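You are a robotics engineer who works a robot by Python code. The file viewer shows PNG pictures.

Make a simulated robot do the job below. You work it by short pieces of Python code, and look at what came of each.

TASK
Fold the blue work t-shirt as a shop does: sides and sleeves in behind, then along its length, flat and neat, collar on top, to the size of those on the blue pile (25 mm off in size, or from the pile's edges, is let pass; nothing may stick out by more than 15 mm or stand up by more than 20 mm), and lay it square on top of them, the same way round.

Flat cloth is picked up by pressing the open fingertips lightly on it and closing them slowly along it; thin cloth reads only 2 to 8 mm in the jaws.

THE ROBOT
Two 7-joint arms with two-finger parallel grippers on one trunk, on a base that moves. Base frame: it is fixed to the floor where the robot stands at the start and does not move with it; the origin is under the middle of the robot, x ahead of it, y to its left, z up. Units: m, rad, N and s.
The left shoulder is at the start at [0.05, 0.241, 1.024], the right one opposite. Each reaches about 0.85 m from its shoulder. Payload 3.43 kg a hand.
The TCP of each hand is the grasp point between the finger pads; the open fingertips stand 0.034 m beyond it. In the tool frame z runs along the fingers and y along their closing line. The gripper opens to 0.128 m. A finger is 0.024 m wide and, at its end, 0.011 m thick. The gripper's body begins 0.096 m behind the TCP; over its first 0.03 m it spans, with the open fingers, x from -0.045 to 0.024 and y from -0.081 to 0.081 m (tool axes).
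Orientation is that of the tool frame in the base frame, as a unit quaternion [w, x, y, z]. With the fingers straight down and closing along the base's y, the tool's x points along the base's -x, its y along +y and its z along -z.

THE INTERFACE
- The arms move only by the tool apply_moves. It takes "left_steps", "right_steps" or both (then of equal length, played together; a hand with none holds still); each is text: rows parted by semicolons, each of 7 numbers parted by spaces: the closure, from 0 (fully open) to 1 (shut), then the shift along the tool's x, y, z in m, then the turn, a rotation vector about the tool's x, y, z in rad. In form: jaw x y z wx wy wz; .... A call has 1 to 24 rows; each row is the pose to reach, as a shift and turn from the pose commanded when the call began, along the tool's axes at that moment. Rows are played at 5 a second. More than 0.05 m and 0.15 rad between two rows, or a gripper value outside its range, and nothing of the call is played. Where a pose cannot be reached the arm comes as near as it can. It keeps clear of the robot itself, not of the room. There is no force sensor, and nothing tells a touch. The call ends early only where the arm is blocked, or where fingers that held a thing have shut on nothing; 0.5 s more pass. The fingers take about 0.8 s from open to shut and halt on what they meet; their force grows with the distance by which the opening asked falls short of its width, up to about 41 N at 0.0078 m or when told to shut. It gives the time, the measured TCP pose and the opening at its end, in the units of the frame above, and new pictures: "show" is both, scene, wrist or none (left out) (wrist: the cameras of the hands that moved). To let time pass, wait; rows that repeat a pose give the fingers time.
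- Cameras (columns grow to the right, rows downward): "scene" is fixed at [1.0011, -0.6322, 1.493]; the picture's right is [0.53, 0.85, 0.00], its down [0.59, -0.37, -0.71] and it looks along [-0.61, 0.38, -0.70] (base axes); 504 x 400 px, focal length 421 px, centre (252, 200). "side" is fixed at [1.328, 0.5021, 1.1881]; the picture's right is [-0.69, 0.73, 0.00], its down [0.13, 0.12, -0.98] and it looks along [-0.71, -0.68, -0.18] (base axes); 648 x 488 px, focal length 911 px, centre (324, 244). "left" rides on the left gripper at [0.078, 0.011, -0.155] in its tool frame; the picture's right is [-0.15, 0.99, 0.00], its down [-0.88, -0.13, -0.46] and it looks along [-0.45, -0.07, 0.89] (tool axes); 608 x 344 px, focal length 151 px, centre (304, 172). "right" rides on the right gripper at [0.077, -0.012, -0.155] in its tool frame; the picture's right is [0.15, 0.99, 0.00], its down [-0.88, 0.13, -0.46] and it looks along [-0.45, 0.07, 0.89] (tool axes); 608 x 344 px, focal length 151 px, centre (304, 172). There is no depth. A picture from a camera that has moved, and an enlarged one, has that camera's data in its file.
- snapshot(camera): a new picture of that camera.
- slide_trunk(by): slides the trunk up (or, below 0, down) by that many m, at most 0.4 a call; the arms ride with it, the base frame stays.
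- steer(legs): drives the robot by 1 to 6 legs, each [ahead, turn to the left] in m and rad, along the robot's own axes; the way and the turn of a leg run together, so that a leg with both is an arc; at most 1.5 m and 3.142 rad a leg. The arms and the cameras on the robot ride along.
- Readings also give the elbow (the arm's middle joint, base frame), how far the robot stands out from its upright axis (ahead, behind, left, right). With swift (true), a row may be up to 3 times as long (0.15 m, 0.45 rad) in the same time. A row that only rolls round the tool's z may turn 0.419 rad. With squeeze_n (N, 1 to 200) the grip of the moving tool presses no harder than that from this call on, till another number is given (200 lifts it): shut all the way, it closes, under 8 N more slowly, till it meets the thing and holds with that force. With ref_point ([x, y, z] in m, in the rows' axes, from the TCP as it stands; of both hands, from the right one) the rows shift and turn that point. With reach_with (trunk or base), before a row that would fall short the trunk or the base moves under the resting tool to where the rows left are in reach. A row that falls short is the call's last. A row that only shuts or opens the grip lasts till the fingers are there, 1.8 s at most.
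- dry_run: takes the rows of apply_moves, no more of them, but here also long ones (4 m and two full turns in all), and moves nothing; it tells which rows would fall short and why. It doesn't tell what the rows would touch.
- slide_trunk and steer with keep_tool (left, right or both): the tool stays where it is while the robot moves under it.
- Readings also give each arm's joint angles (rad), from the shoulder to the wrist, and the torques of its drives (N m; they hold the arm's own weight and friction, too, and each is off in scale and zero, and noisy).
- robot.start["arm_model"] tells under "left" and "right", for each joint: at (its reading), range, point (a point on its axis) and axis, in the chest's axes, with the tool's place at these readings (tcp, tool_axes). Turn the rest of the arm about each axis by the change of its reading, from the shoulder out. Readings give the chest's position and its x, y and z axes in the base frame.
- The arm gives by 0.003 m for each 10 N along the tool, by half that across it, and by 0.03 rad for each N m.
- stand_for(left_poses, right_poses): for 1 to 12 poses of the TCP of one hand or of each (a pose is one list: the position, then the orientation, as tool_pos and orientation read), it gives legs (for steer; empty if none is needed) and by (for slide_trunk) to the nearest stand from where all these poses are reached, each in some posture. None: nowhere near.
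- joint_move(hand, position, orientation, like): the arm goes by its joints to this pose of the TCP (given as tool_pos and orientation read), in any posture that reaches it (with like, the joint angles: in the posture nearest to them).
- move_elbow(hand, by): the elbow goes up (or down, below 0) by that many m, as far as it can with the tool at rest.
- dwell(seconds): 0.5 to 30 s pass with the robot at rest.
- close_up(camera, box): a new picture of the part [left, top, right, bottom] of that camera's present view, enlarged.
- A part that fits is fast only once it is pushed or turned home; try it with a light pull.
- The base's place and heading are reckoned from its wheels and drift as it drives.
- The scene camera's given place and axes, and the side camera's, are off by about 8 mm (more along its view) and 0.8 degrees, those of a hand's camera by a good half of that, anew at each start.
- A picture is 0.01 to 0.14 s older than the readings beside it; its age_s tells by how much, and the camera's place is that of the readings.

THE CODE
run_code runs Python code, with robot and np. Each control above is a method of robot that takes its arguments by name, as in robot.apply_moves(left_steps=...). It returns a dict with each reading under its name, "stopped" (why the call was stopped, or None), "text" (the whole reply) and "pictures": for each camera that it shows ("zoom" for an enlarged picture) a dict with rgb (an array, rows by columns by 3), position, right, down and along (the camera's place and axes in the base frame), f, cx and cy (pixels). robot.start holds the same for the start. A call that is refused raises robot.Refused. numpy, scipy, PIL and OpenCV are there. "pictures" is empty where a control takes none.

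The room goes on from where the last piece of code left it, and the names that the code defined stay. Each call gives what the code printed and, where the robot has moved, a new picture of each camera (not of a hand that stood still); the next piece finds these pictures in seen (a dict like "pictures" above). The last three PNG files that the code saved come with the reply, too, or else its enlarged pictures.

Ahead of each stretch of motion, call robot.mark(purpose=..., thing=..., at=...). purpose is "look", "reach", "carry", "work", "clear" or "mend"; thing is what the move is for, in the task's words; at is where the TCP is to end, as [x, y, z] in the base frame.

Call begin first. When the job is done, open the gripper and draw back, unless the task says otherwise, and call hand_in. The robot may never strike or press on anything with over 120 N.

Request:
begin()

```text
The code runs in /workdir/runs/start0.
time: 0.0
left_tool_pos: [0.3726, -0.0133, 1.1215]
left_orientation: [0.0, -0.001, 1.0, -0.001]
left_grip_width: 0.128
left_joint angles: [2.525, 0.061, -1.815, 1.18, 2.513, -1.796, 1.112]
left_joint torques: [11.04, 2.62, 2.49, -6.3, 0.06, -0.07, 0.03]
left_elbow: [0.234, 0.24, 1.274]
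right_tool_pos: [0.3156, -0.3984, 1.1126]
right_orientation: [0.0, 0.001, 1.0, 0.0]
right_grip_width: 0.128
right_joint angles: [0.117, 2.316, 0.342, 1.627, -0.752, 1.894, -2.854]
right_joint torques: [4.98, 7.43, 4.09, -3.26, -0.06, -0.04, -0.03]
right_elbow: [0.043, -0.464, 1.24]
trunk travel left (down, up): [-0.195, 0.206]
robot x, y, heading: [0.0008, 0.0016, -0.0]
stands out: [0.42, 0.28, 0.31, 0.54]
chest position: [0.0, -0.0, 1.0237]
chest axes: [[1.0, 0.0, 0.0], [0.0, 1.0, 0.0], [0.0, 0.0, 1.0]]
at 0 s; pictures: scene, right, left, side
```

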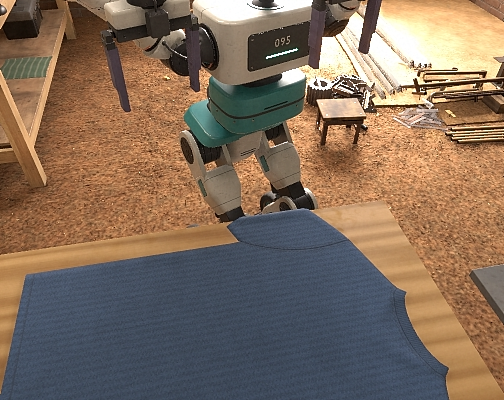

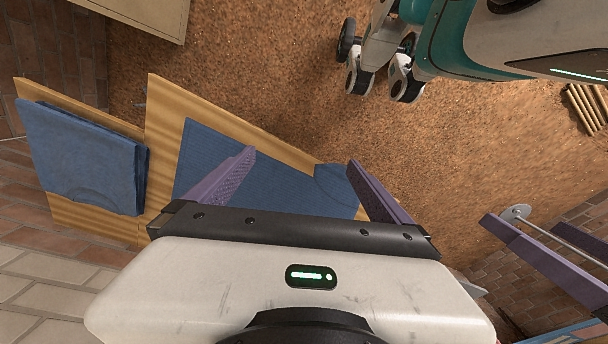

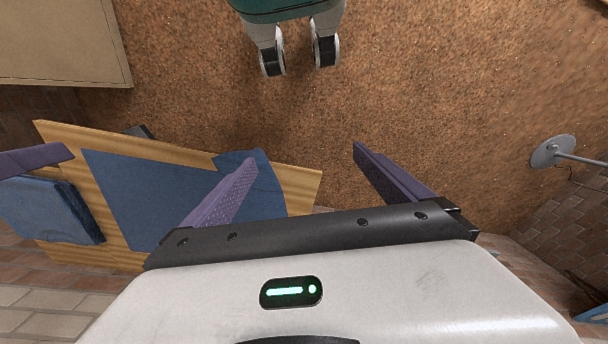

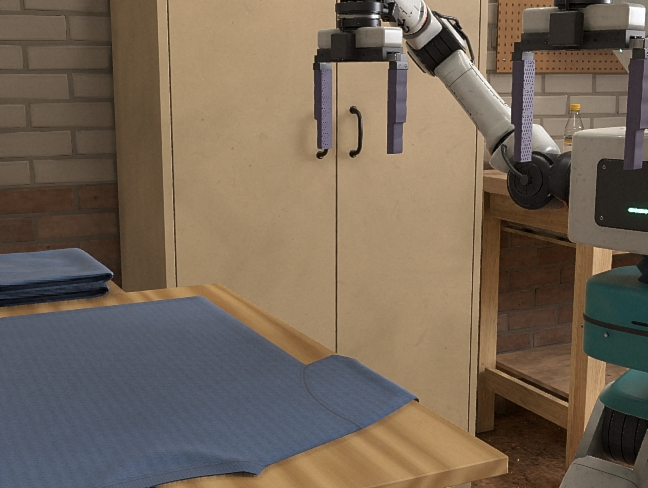

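```python
import pickle, os
from PIL import Image
print(robot.start.keys())
print(robot.start['arm_model'])
for k,p in robot.start['pictures'].items():
    print(k,{a:(b if a!='rgb' else b.shape) for a,b in p.items()})
def sv(p,name,s=2):
    im=Image.fromarray(p['rgb']); im=im.resize((im.width*s,im.height*s),Image.LANCZOS); im.save(name)
P0=robot.start['pictures']
sv(P0['scene'],'a.png',3);sv(P0['left'],'b.png',3);sv(P0['right'],'c.png',3)
```

```text
dict_keys(['stopped', 'text', 'time', 'left_tool_pos', 'left_orientation', 'left_grip_width', 'left_joint angles', 'left_joint torques', 'left_elbow', 'right_tool_pos', 'right_orientation', 'right_grip_width', 'right_joint angles', 'right_joint torques', 'right_elbow', 'trunk travel left (down, up)', 'robot x, y, heading', 'stands out', 'chest position', 'chest axes', 'pictures', 'arm_model'])
{'left': {'at': [2.52532, 0.06039, -1.81532, 1.18072, 2.51362, -1.79542, 1.11125], 'range': [[-1.15192, 2.96706], [-0.40143, 2.56563], [-2.56563, 2.56563], [0.03491, 2.51327], [-2.86234, 2.86234], [-2.00713, 2.00713], [-3.00197, 3.00197]], 'point': [[0.05, 0.1768, 0.0], [0.05, 0.2412, 0.0], [0.1037, 0.2468, 0.0758], [0.2335, 0.2405, 0.2507], [0.284, 0.1652, 0.288], [0.3724, -0.0129, 0.3338], [0.3725, -0.013, 0.2788]], 'axis': [[0.0, -1.0, 0.0], [-0.816, 0.0, 0.578], [-0.577, -0.0603, -0.8145], [0.7833, 0.2416, -0.5727], [-0.4334, 0.8728, -0.2246], [-0.8957, -0.4447, 0.0004], [-0.0005, 0.0019, 1.0]], 'slides': [False, False, False, False, False, False, False], 'tcp': [0.3726, -0.0133, 0.0978], 'tool_axes': [[-1.0, -0.0013, -0.0005], [-0.0013, 1.0, -0.0019], [0.0005, -0.0019, -1.0]]}, 'right': {'at': [0.11781, 2.31623, 0.34174, 1.62665, -0.75224, 1.89421, -2.85361], 'range': [[-1.15192, 2.96706], [-0.40143, 2.56563], [-2.56563, 2.56563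], [0.03491, 2.51327], [-2.86234, 2.86234], [-2.00713, 2.00713], [-3.00197, 3.00197]], 'point': [[0.05, -0.1767, 0.0], [0.05, -0.2411, 0.0], [0.0426, -0.3095, 0.0626], [0.0434, -0.4644, 0.2159], [0.1302, -0.4531, 0.2602], [0.3158, -0.3984, 0.3249], [0.3157, -0.3984, 0.2699]], 'axis': [[0.0, -1.0, 0.0], [-0.9931, 0.0, -0.1175], [-0.0797, -0.7349, 0.6735], [-0.4142, 0.639, 0.6482], [0.9097, 0.268, 0.3171], [-0.2827, 0.9592, 0.0003], [-0.0007, 0.0001, -1.0]], 'slides': [False, False, False, False, False, False, False], 'tcp': [0.3156, -0.3984, 0.0889], 'tool_axes': [[-1.0, 0.0013, 0.0007], [0.0013, 1.0, 0.0001], [-0.0007, 0.0001, -1.0]]}}
scene {'position': array([ 1.0011, -0.6322,  1.493 ]), 'right': array([0.5284, 0.849 , 0.    ]), 'down': array([ 0.5936, -0.3695, -0.7149]), 'along': array([-0.607 ,  0.3778, -0.6992]), 'f': 421.4, 'cx': 252.0, 'cy': 200.0, 'age_s': 0.029, 'rgb': (400, 504, 3)}
right {'position': array([ 0.2376, -0.41  ,  1.2677]), 'right': array([-0.1459,  0.9893,  0.0012]), 'down': array([0.881 , 0.1294, 0.4549]), 'along': array([ 0.4499,  0.0674, -0.8905]), 'f': 151.0, 'cx': 304.0, 'cy': 172.0, 'age_s': 0.022, 'rgb': (344, 608, 3)}
left {'position': array([ 0.2948, -0.0022,  1.2763]), 'right': array([ 0.1443,  0.9895, -0.001 ]), 'down': array([ 0.8807, -0.1279,  0.4561]), 'along': array([ 0.4513, -0.0667, -0.8899]), 'f': 151.0, 'cx': 304.0, 'cy': 172.0, 'age_s': 0.026, 'rgb': (344, 608, 3)}
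side {'position': array([1.328 , 0.5021, 1.1881]), 'right': array([-0.6872,  0.7265,  0.    ]), 'down': array([ 0.1309,  0.1238, -0.9836]), 'along': array([-0.7146, -0.6759, -0.1802]), 'f': 910.6, 'cx': 324.0, 'cy': 244.0, 'age_s': 0.032, 'rgb': (488, 648, 3)}
at 0 s; pictures: a.png, b.png, c.png
```

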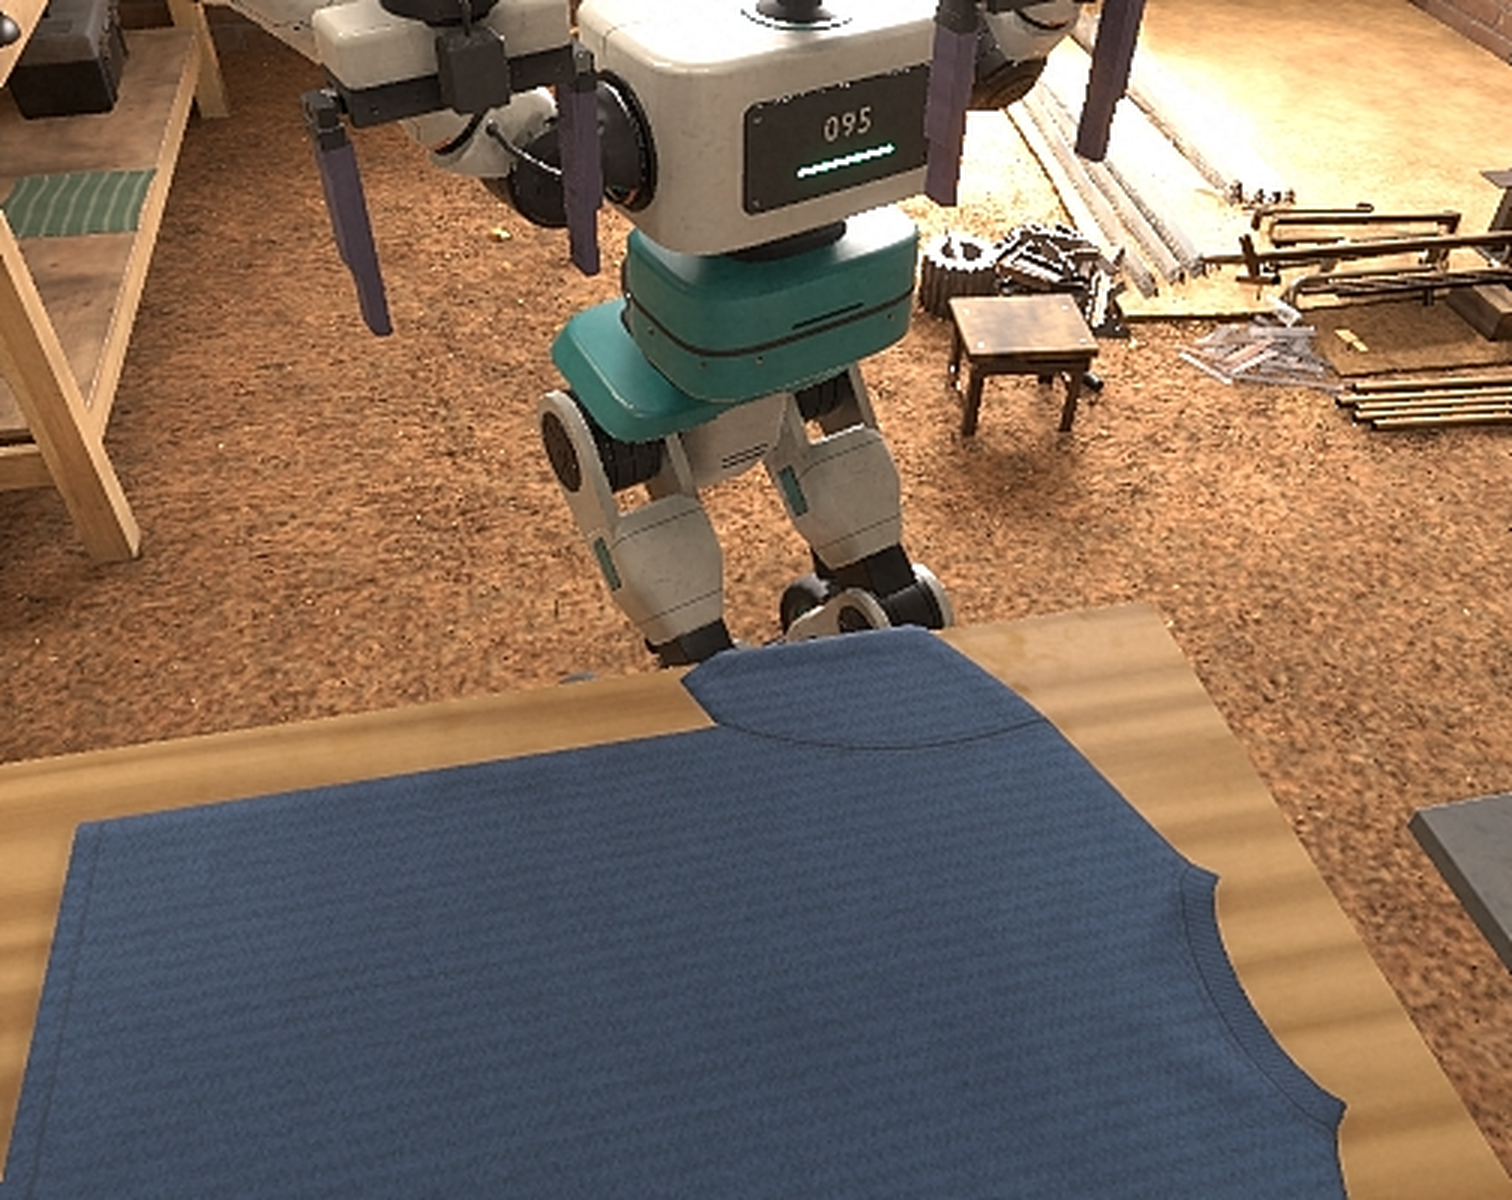

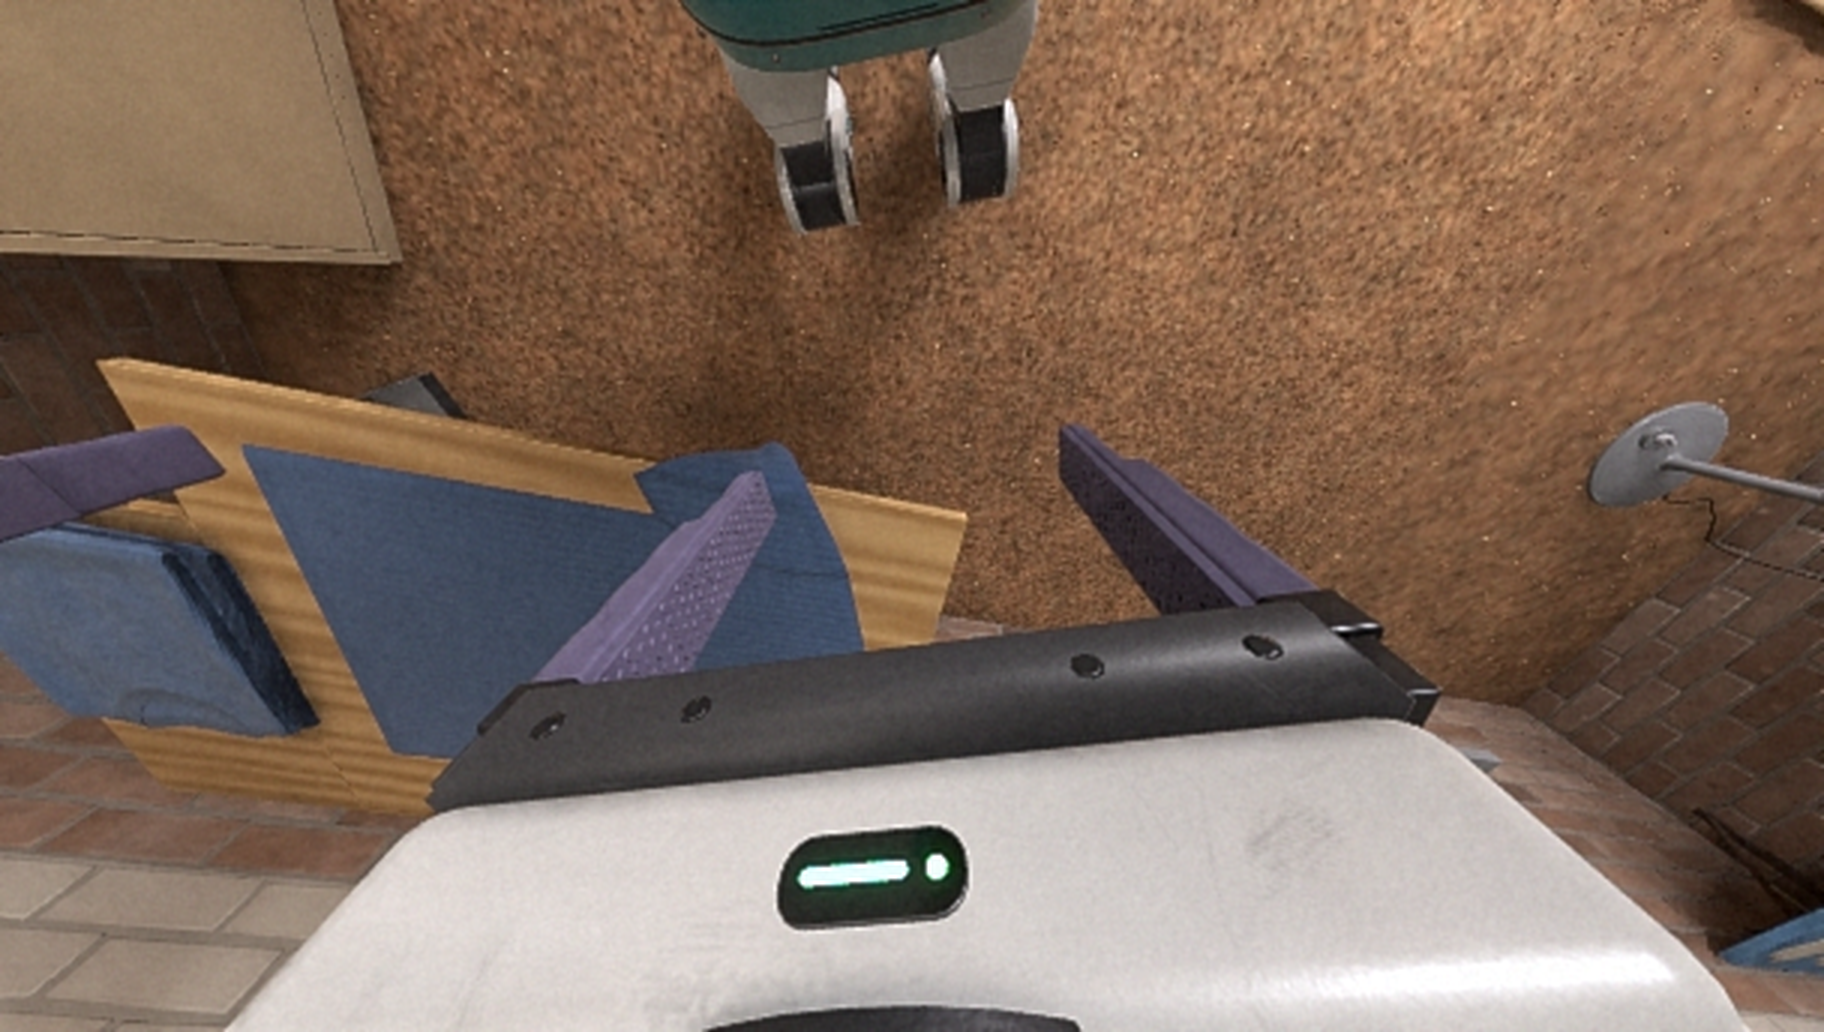

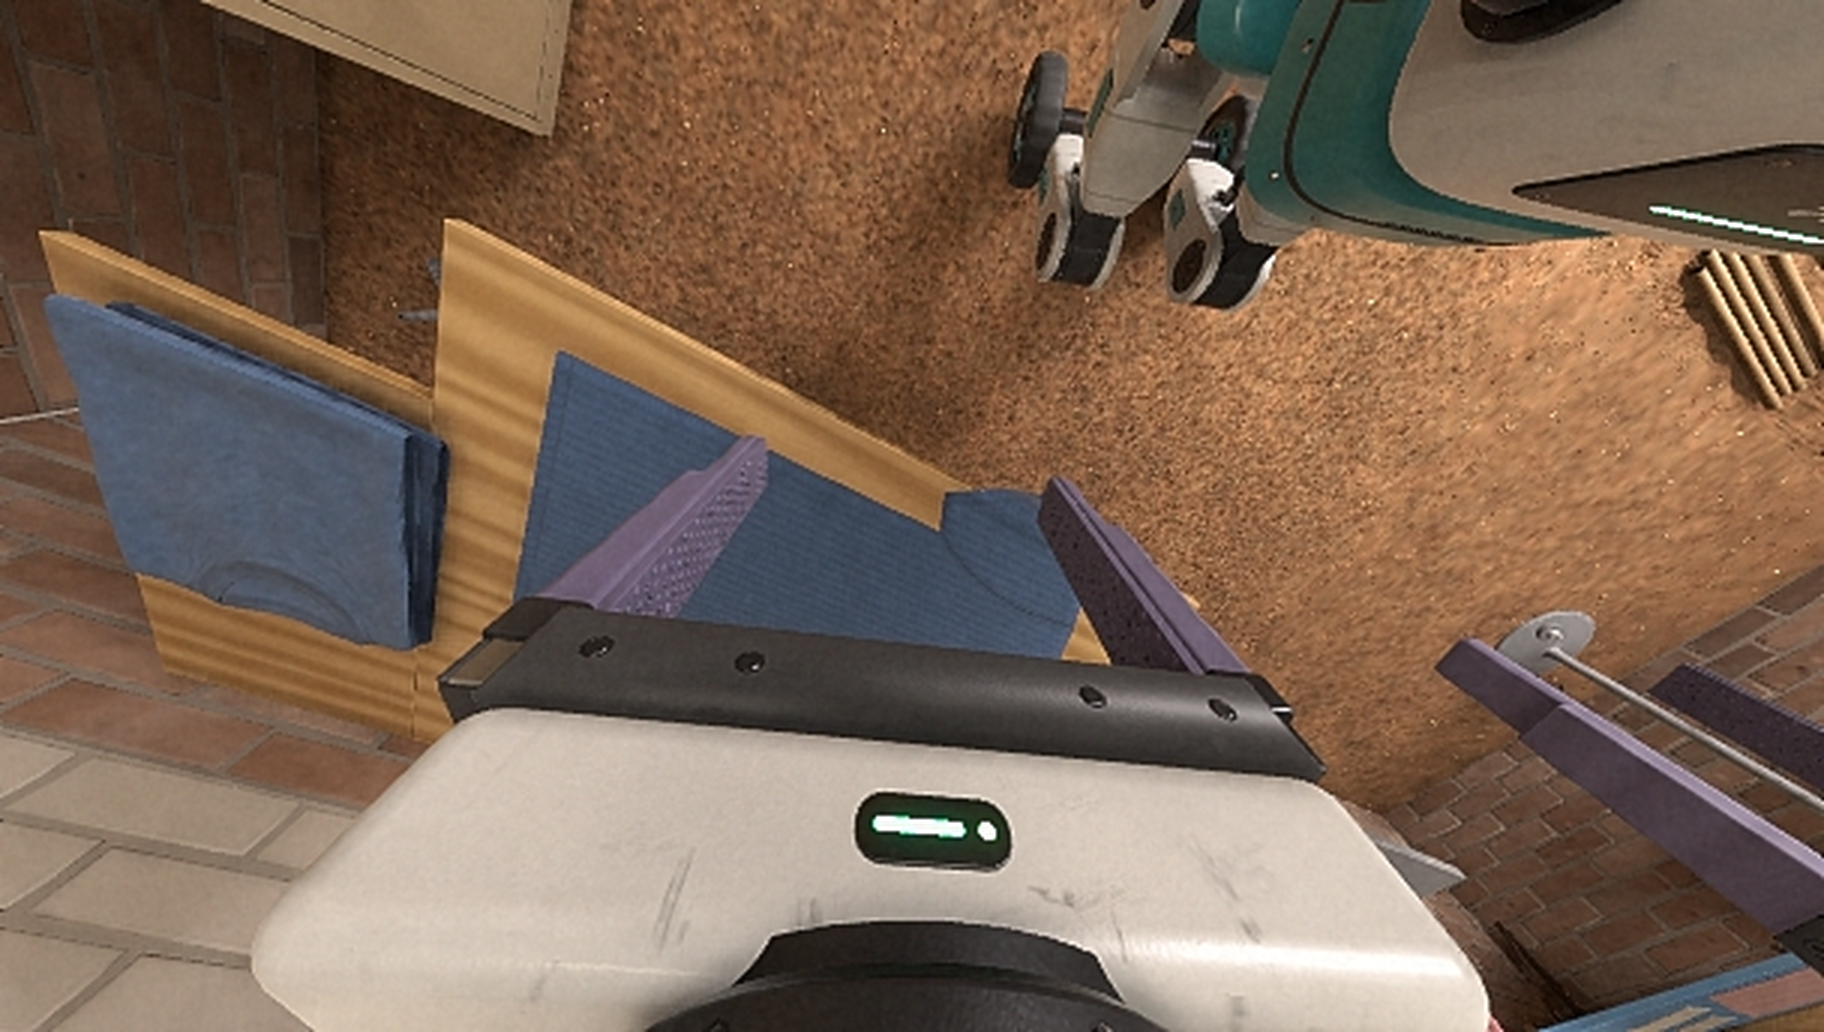

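```python
sv(P0['side'],'a.png',2)
z1=robot.close_up(camera='right',box=[0,60,180,250])['pictures']['zoom']
print({a:(b if a!='rgb' else b.shape) for a,b in z1.items()})
sv(z1,'b.png',2)
z2=robot.close_up(camera='side',box=[0,220,180,340])['pictures']['zoom']
sv(z2,'c.png',2)
```

```text
{'position': array([ 0.2376, -0.41  ,  1.2677]), 'right': array([-0.1459,  0.9893,  0.0012]), 'down': array([0.881 , 0.1294, 0.4549]), 'along': array([ 0.4499,  0.0674, -0.8905]), 'f': 273.4, 'cx': 550.4, 'cy': 202.8, 'age_s': 0.022, 'rgb': (344, 608, 3)}
at 0 s; pictures: a.png, b.png, c.png
```

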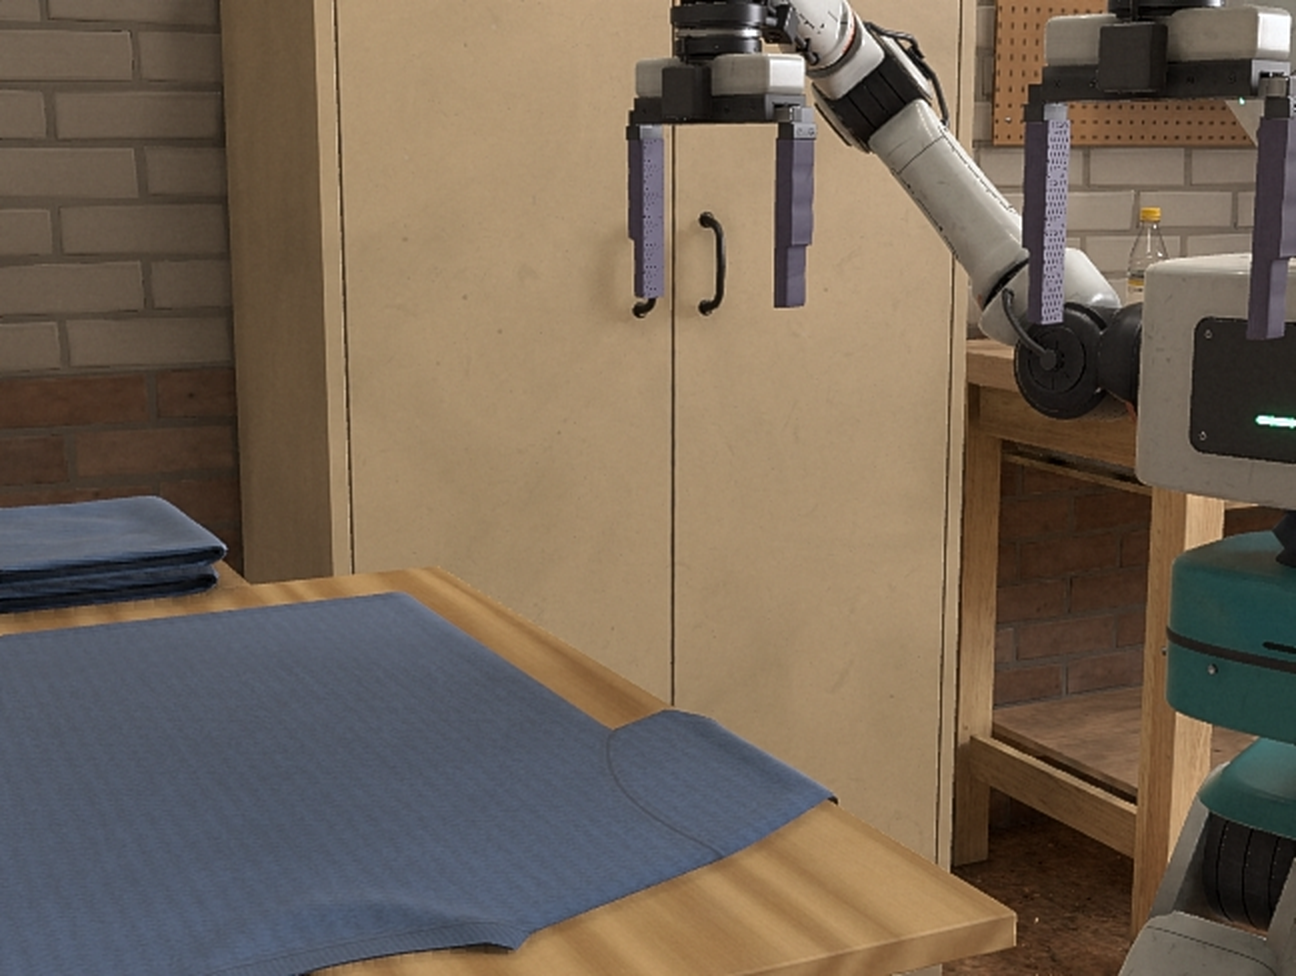

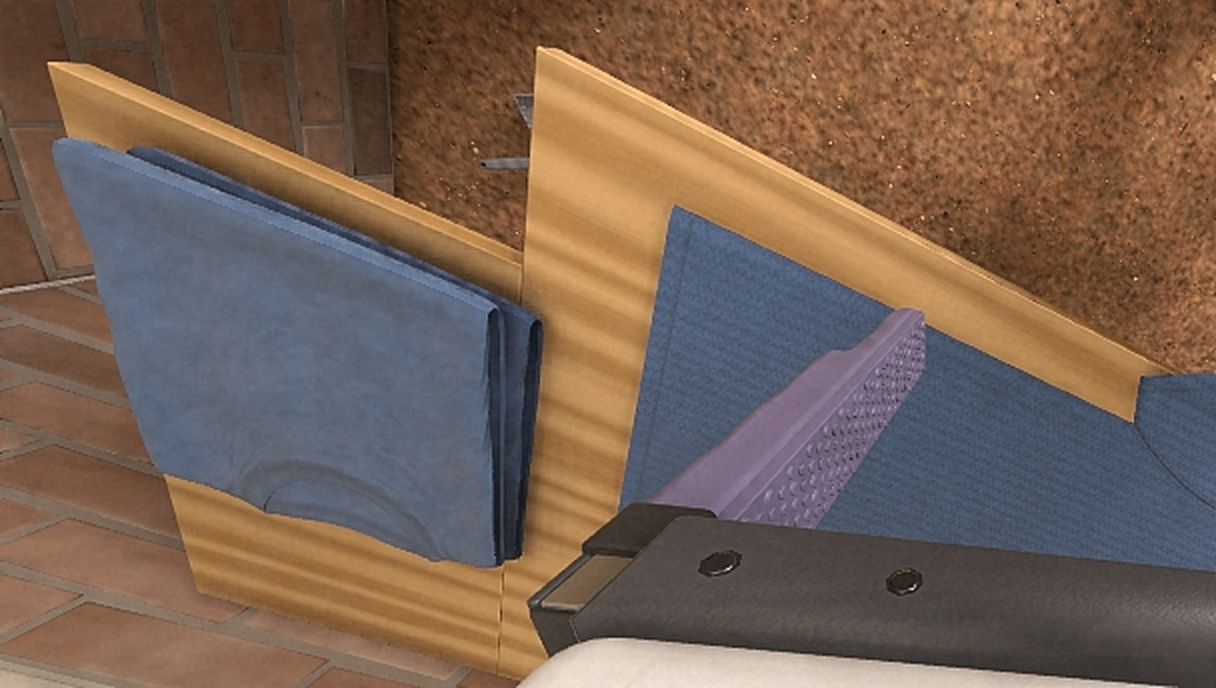

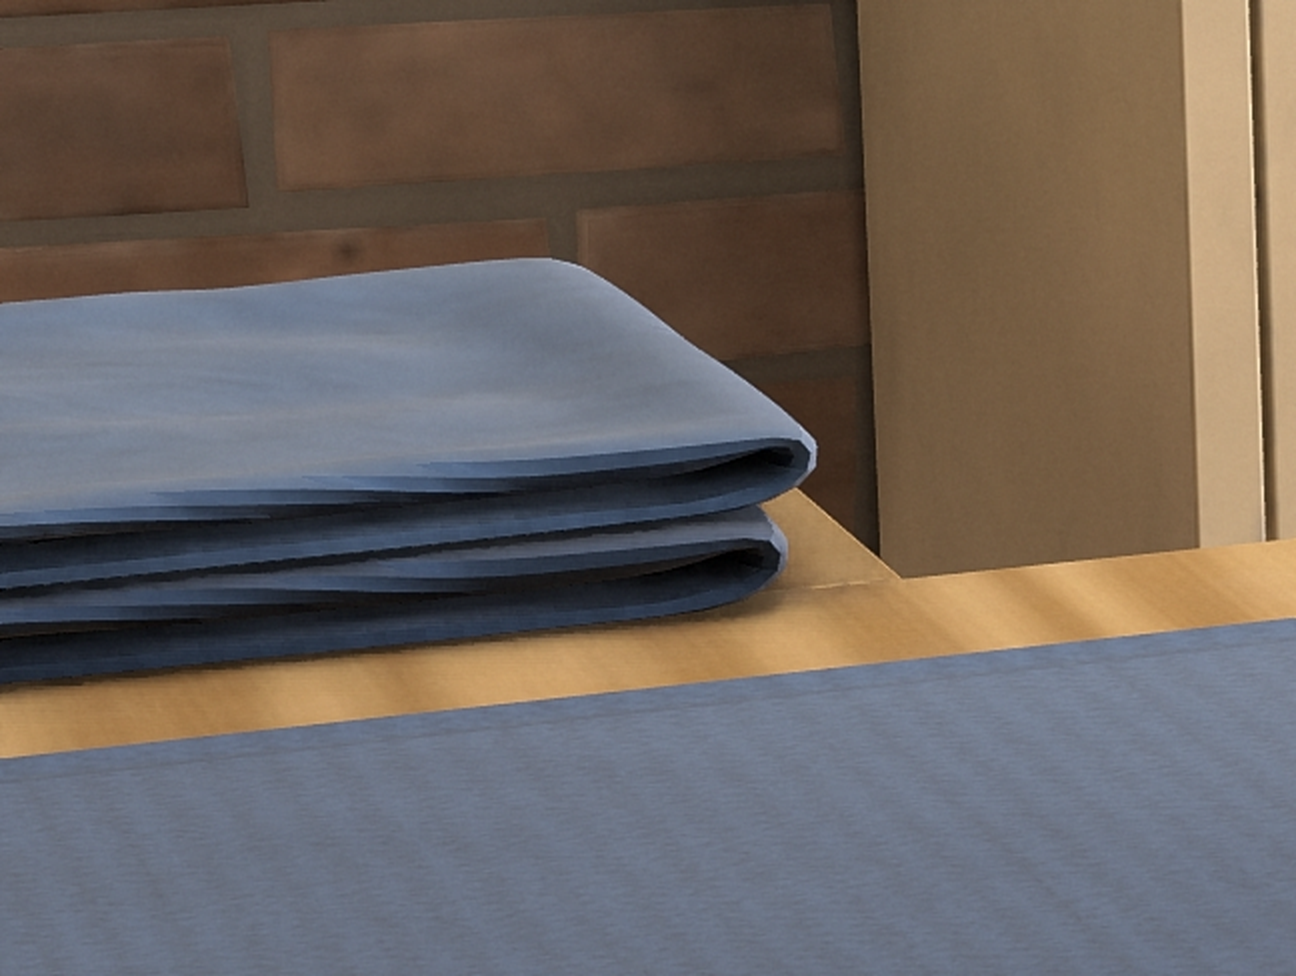

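```python
def ray(p,u,v):
    d=p['along']+p['right']*(u-p['cx'])/p['f']+p['down']*(v-p['cy'])/p['f']
    return np.array(p['position']),d/np.linalg.norm(d)
def tri(obs):
    A=np.zeros((3,3));b=np.zeros(3)
    for p,u,v in obs:
        o,d=ray(p,u,v);M=np.eye(3)-np.outer(d,d);A+=M;b+=M@o
    x=np.linalg.solve(A,b)
    return x.round(4),[round(float(np.linalg.norm(np.cross(x-ray(p,u,v)[0],ray(p,u,v)[1]))),4) for p,u,v in obs]
def onz(p,u,v,z):
    o,d=ray(p,u,v);return o+d*(z-o[2])/d[2]
def proj(p,X):
    X=np.array(X)-p['position'];w=X@p['along']
    return np.stack([p['cx']+p['f']*(X@p['right'])/w,p['cy']+p['f']*(X@p['down'])/w],-1)
S,L,R,D=P0['scene'],P0['left'],P0['right'],P0['side']
print('tab left near',tri([(S,1152/3,602/3),(L,965/3,515/3),(D,1015/2,915/2)]))
print('tab right near',tri([(L,100/3,361/3),(R,445/3,220/3),(D,437/2,567/2)]))
print('hem near',tri([(S,79/3,826/3),(L,243/3,445/3),(R,559/3,350/3),(D,403/2,592/2)]))
print('armpit',tri([(S,716/3,724/3),(L,652/3,513/3),(R,940/3,530/3),(D,612/2,731/2)]))
print('neck near',tri([(S,1218/3,877/3),(D,515/2,950/2)]))
print('pile near left',tri([(L,165/3,548/3),(R,411/3,431/3),(D,226/2,548/2)]))
print('pile far left',tri([(L,280/3,735/3),(R,411/3,648/3)]))
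```

```text
tab left near (array([0.5496, 0.0232, 0.7901]), [0.0092, 0.0015, 0.0086])
tab right near (array([ 0.2448, -0.8054,  0.8076]), [0.0021, 0.005, 0.007])
hem near (array([ 0.3416, -0.7437,  0.8031]), [0.0091, 0.0027, 0.0038, 0.0102])
armpit (array([ 0.4857, -0.3402,  0.7992]), [0.0081, 0.0028, 0.0021, 0.0089])
neck near (array([ 0.7627, -0.1318,  0.7954]), [0.0075, 0.0075])
pile near left (array([ 0.4323, -0.8655,  0.843 ]), [0.0019, 0.0014, 0.0014])
pile far left (array([ 0.7209, -0.9584,  0.8499]), [0.0037, 0.0037])
at 0 s; pictures: none, as the robot has not moved
```

```python
import cv2
def topview(p,z,x0,x1,y0,y1,res=0.001,T=None,grid=True):
    # image: rows = x descending(up=+x), cols = y descending (left=+y)
    xs=np.arange(x1,x0,-res);ys=np.arange(y1,y0,-res)
    X,Y=np.meshgrid(xs,ys,indexing='ij')
    W=np.stack([X,Y,np.full_like(X,z)],-1)
    if T is not None: W=T(W)
    uv=proj(p,W).astype(np.float32)
    w=(W-p['position'])@p['along']
    uv[w<0.02]=-100
    im=cv2.remap(p['rgb'],uv[...,0]-0.5,uv[...,1]-0.5,cv2.INTER_CUBIC)
    if grid:
        im=im.copy()
        for x in np.arange(np.ceil(x0*10)/10,x1,0.1):
            r=int(round((x1-x)/res));ov=im.copy();cv2.line(ov,(0,r),(im.shape[1],r),(255,255,0),1);im=cv2.addWeighted(ov,.4,im,.6,0);cv2.putText(im,'%.1f'%x,(2,r-2),0,0.45,(255,255,255),1)
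        for y in np.arange(np.ceil(y0*10)/10,y1,0.1):
            c=int(round((y1-y)/res));ov=im.copy();cv2.line(ov,(c,0),(c,im.shape[0]),(255,255,0),1);im=cv2.addWeighted(ov,.4,im,.6,0);cv2.putText(im,'%.1f'%y,(c+2,12),0,0.45,(255,255,255),1)
    return im
for n,p in zip('abc',[S,L,R]):
    Image.fromarray(topview(p,0.80,0.1,1.4,-1.4,0.2,0.00125)).save(n+'.png')
```

```text
at 0 s; pictures: a.png, b.png, c.png
```

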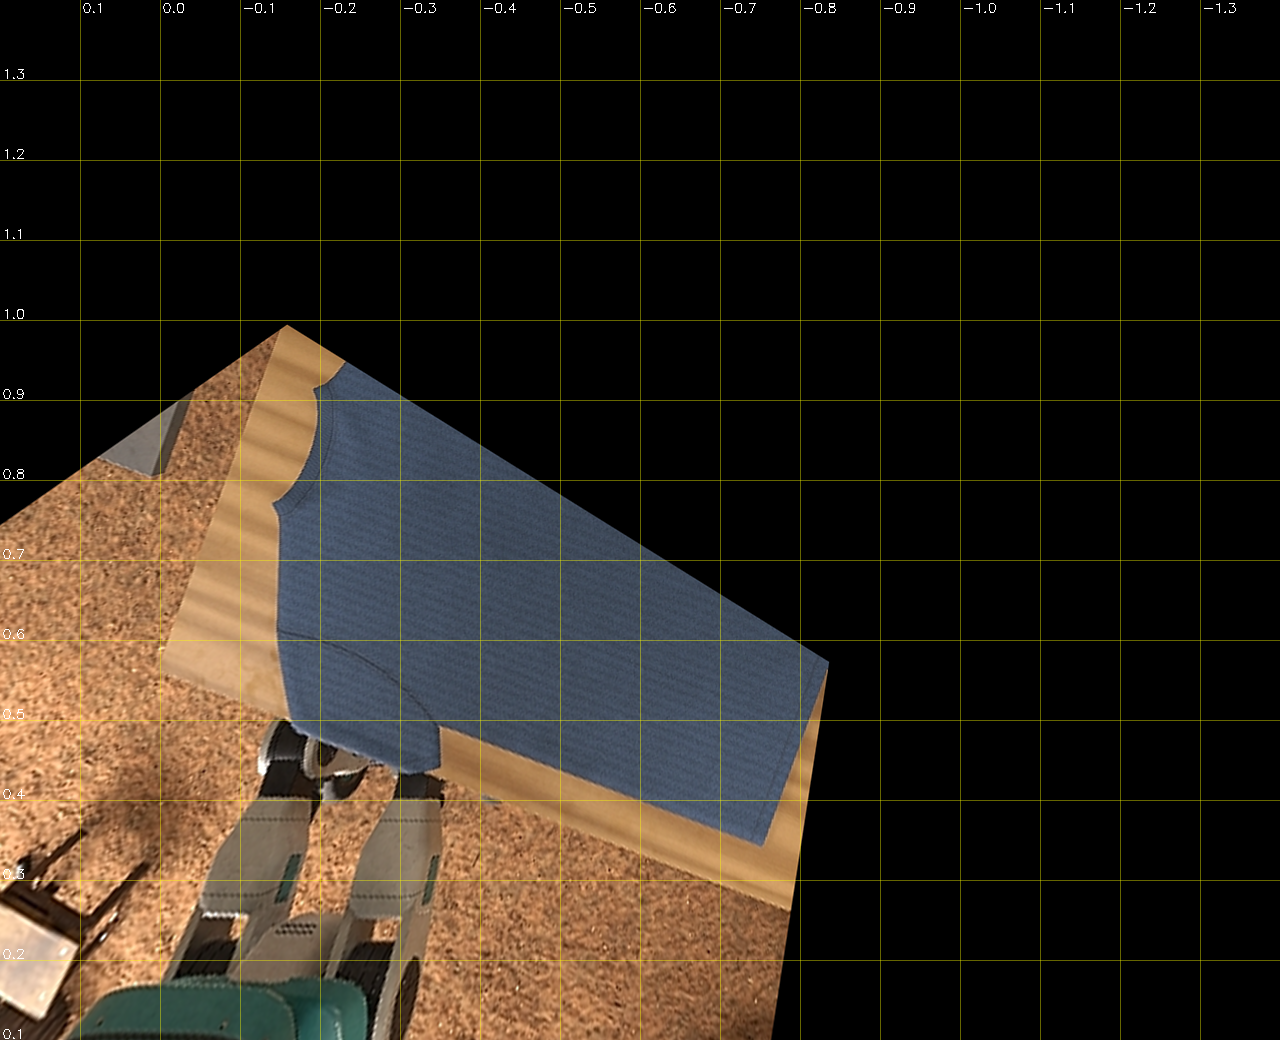

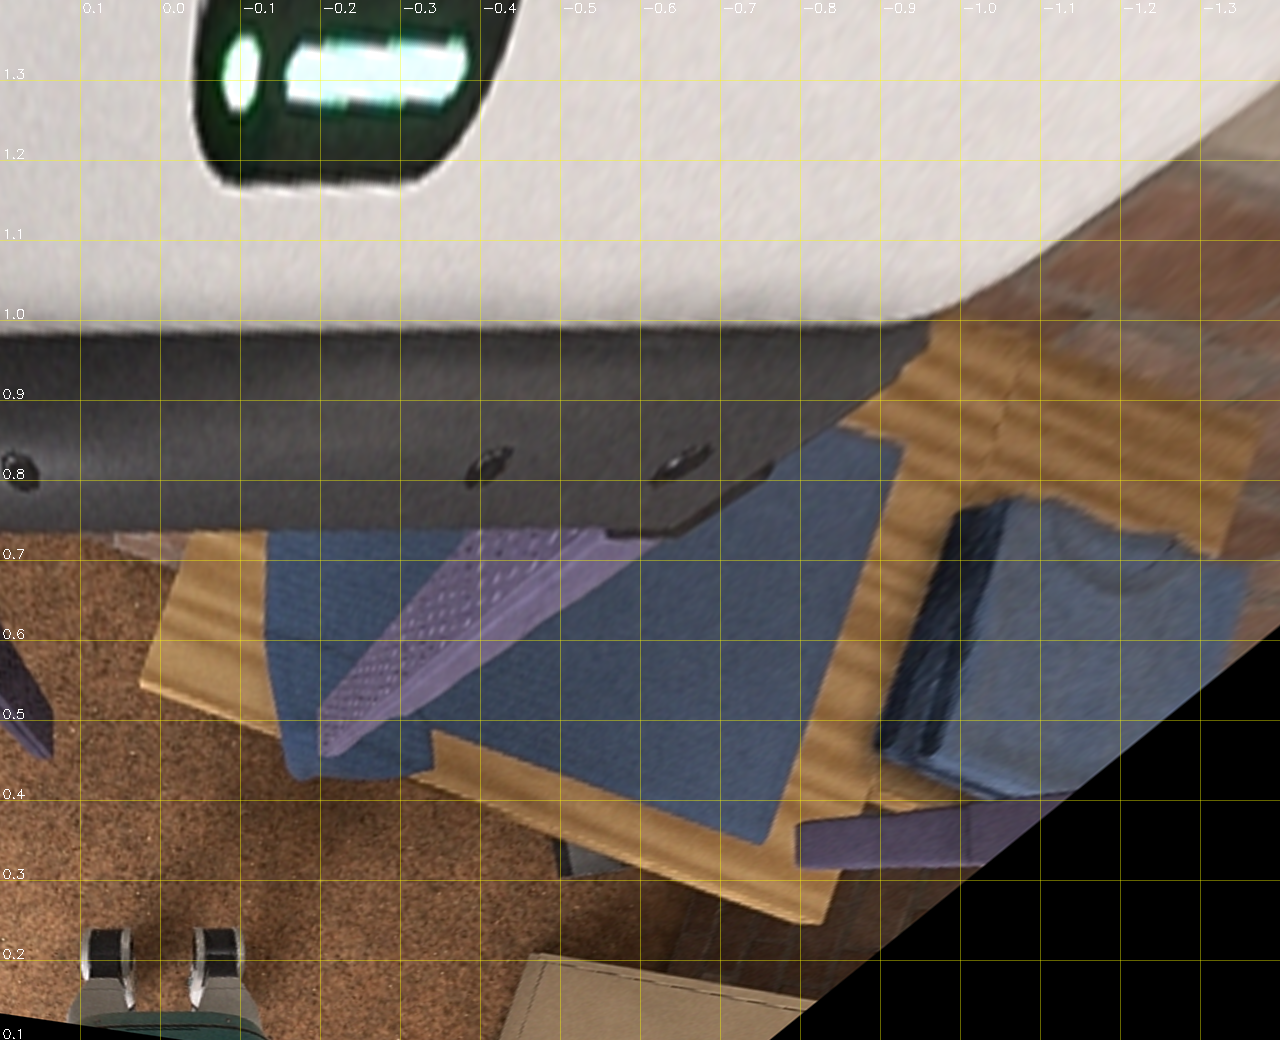

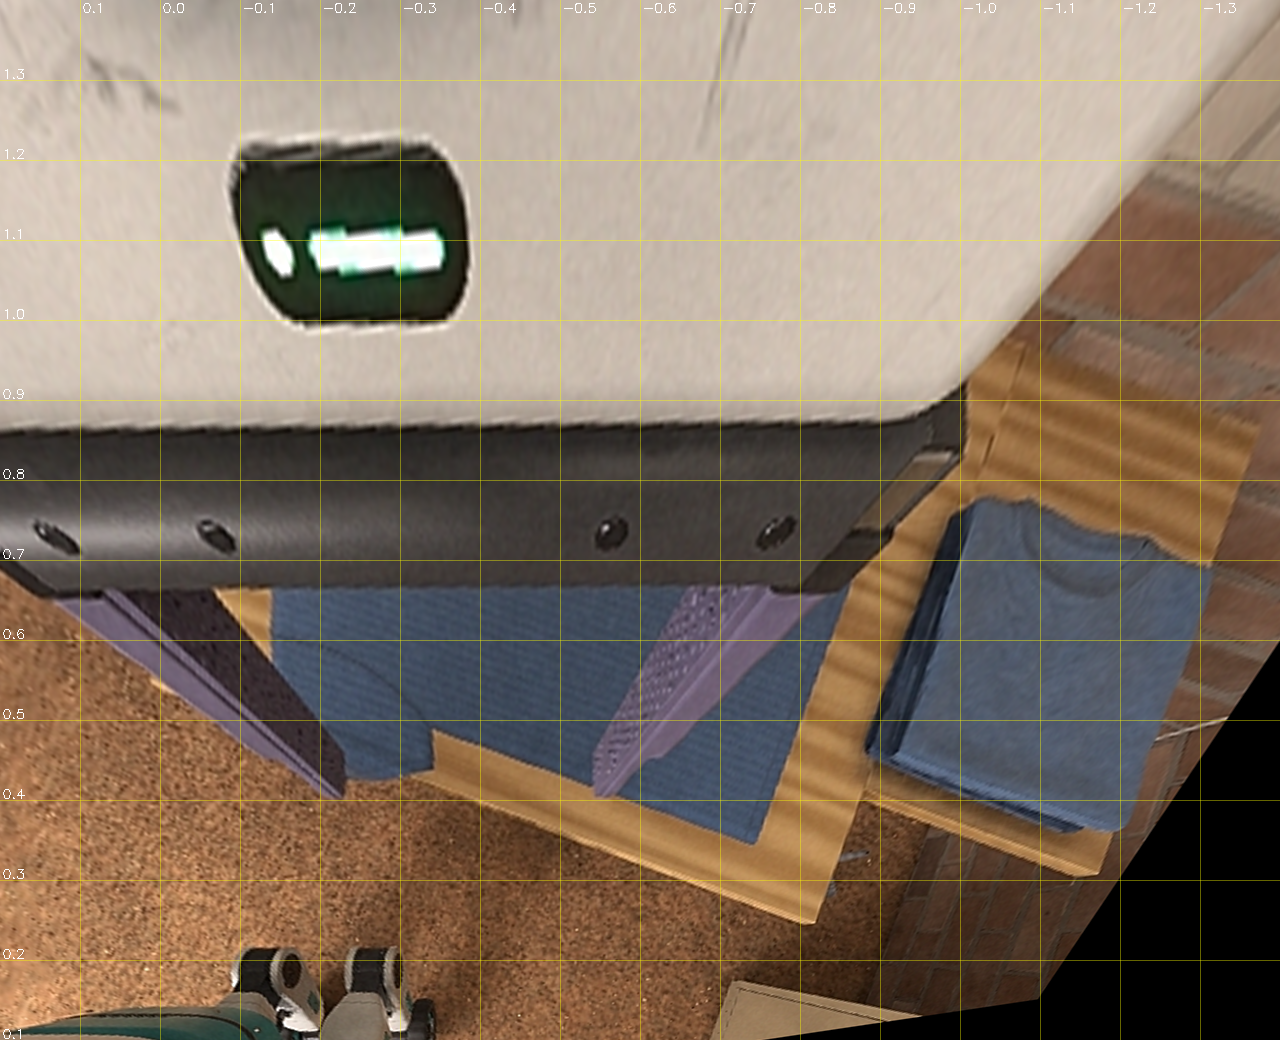

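```python
z3=robot.close_up(camera='right',box=[10,90,160,225])['pictures']['zoom']
sv(z3,'a.png',3)
z4=robot.close_up(camera='side',box=[60,400,320,488])['pictures']['zoom']
sv(z4,'b.png',2)
z5=robot.close_up(camera='side',box=[290,335,440,445])['pictures']['zoom']
sv(z5,'c.png',2)
```

```text
at 0 s; pictures: a.png, b.png, c.png
```

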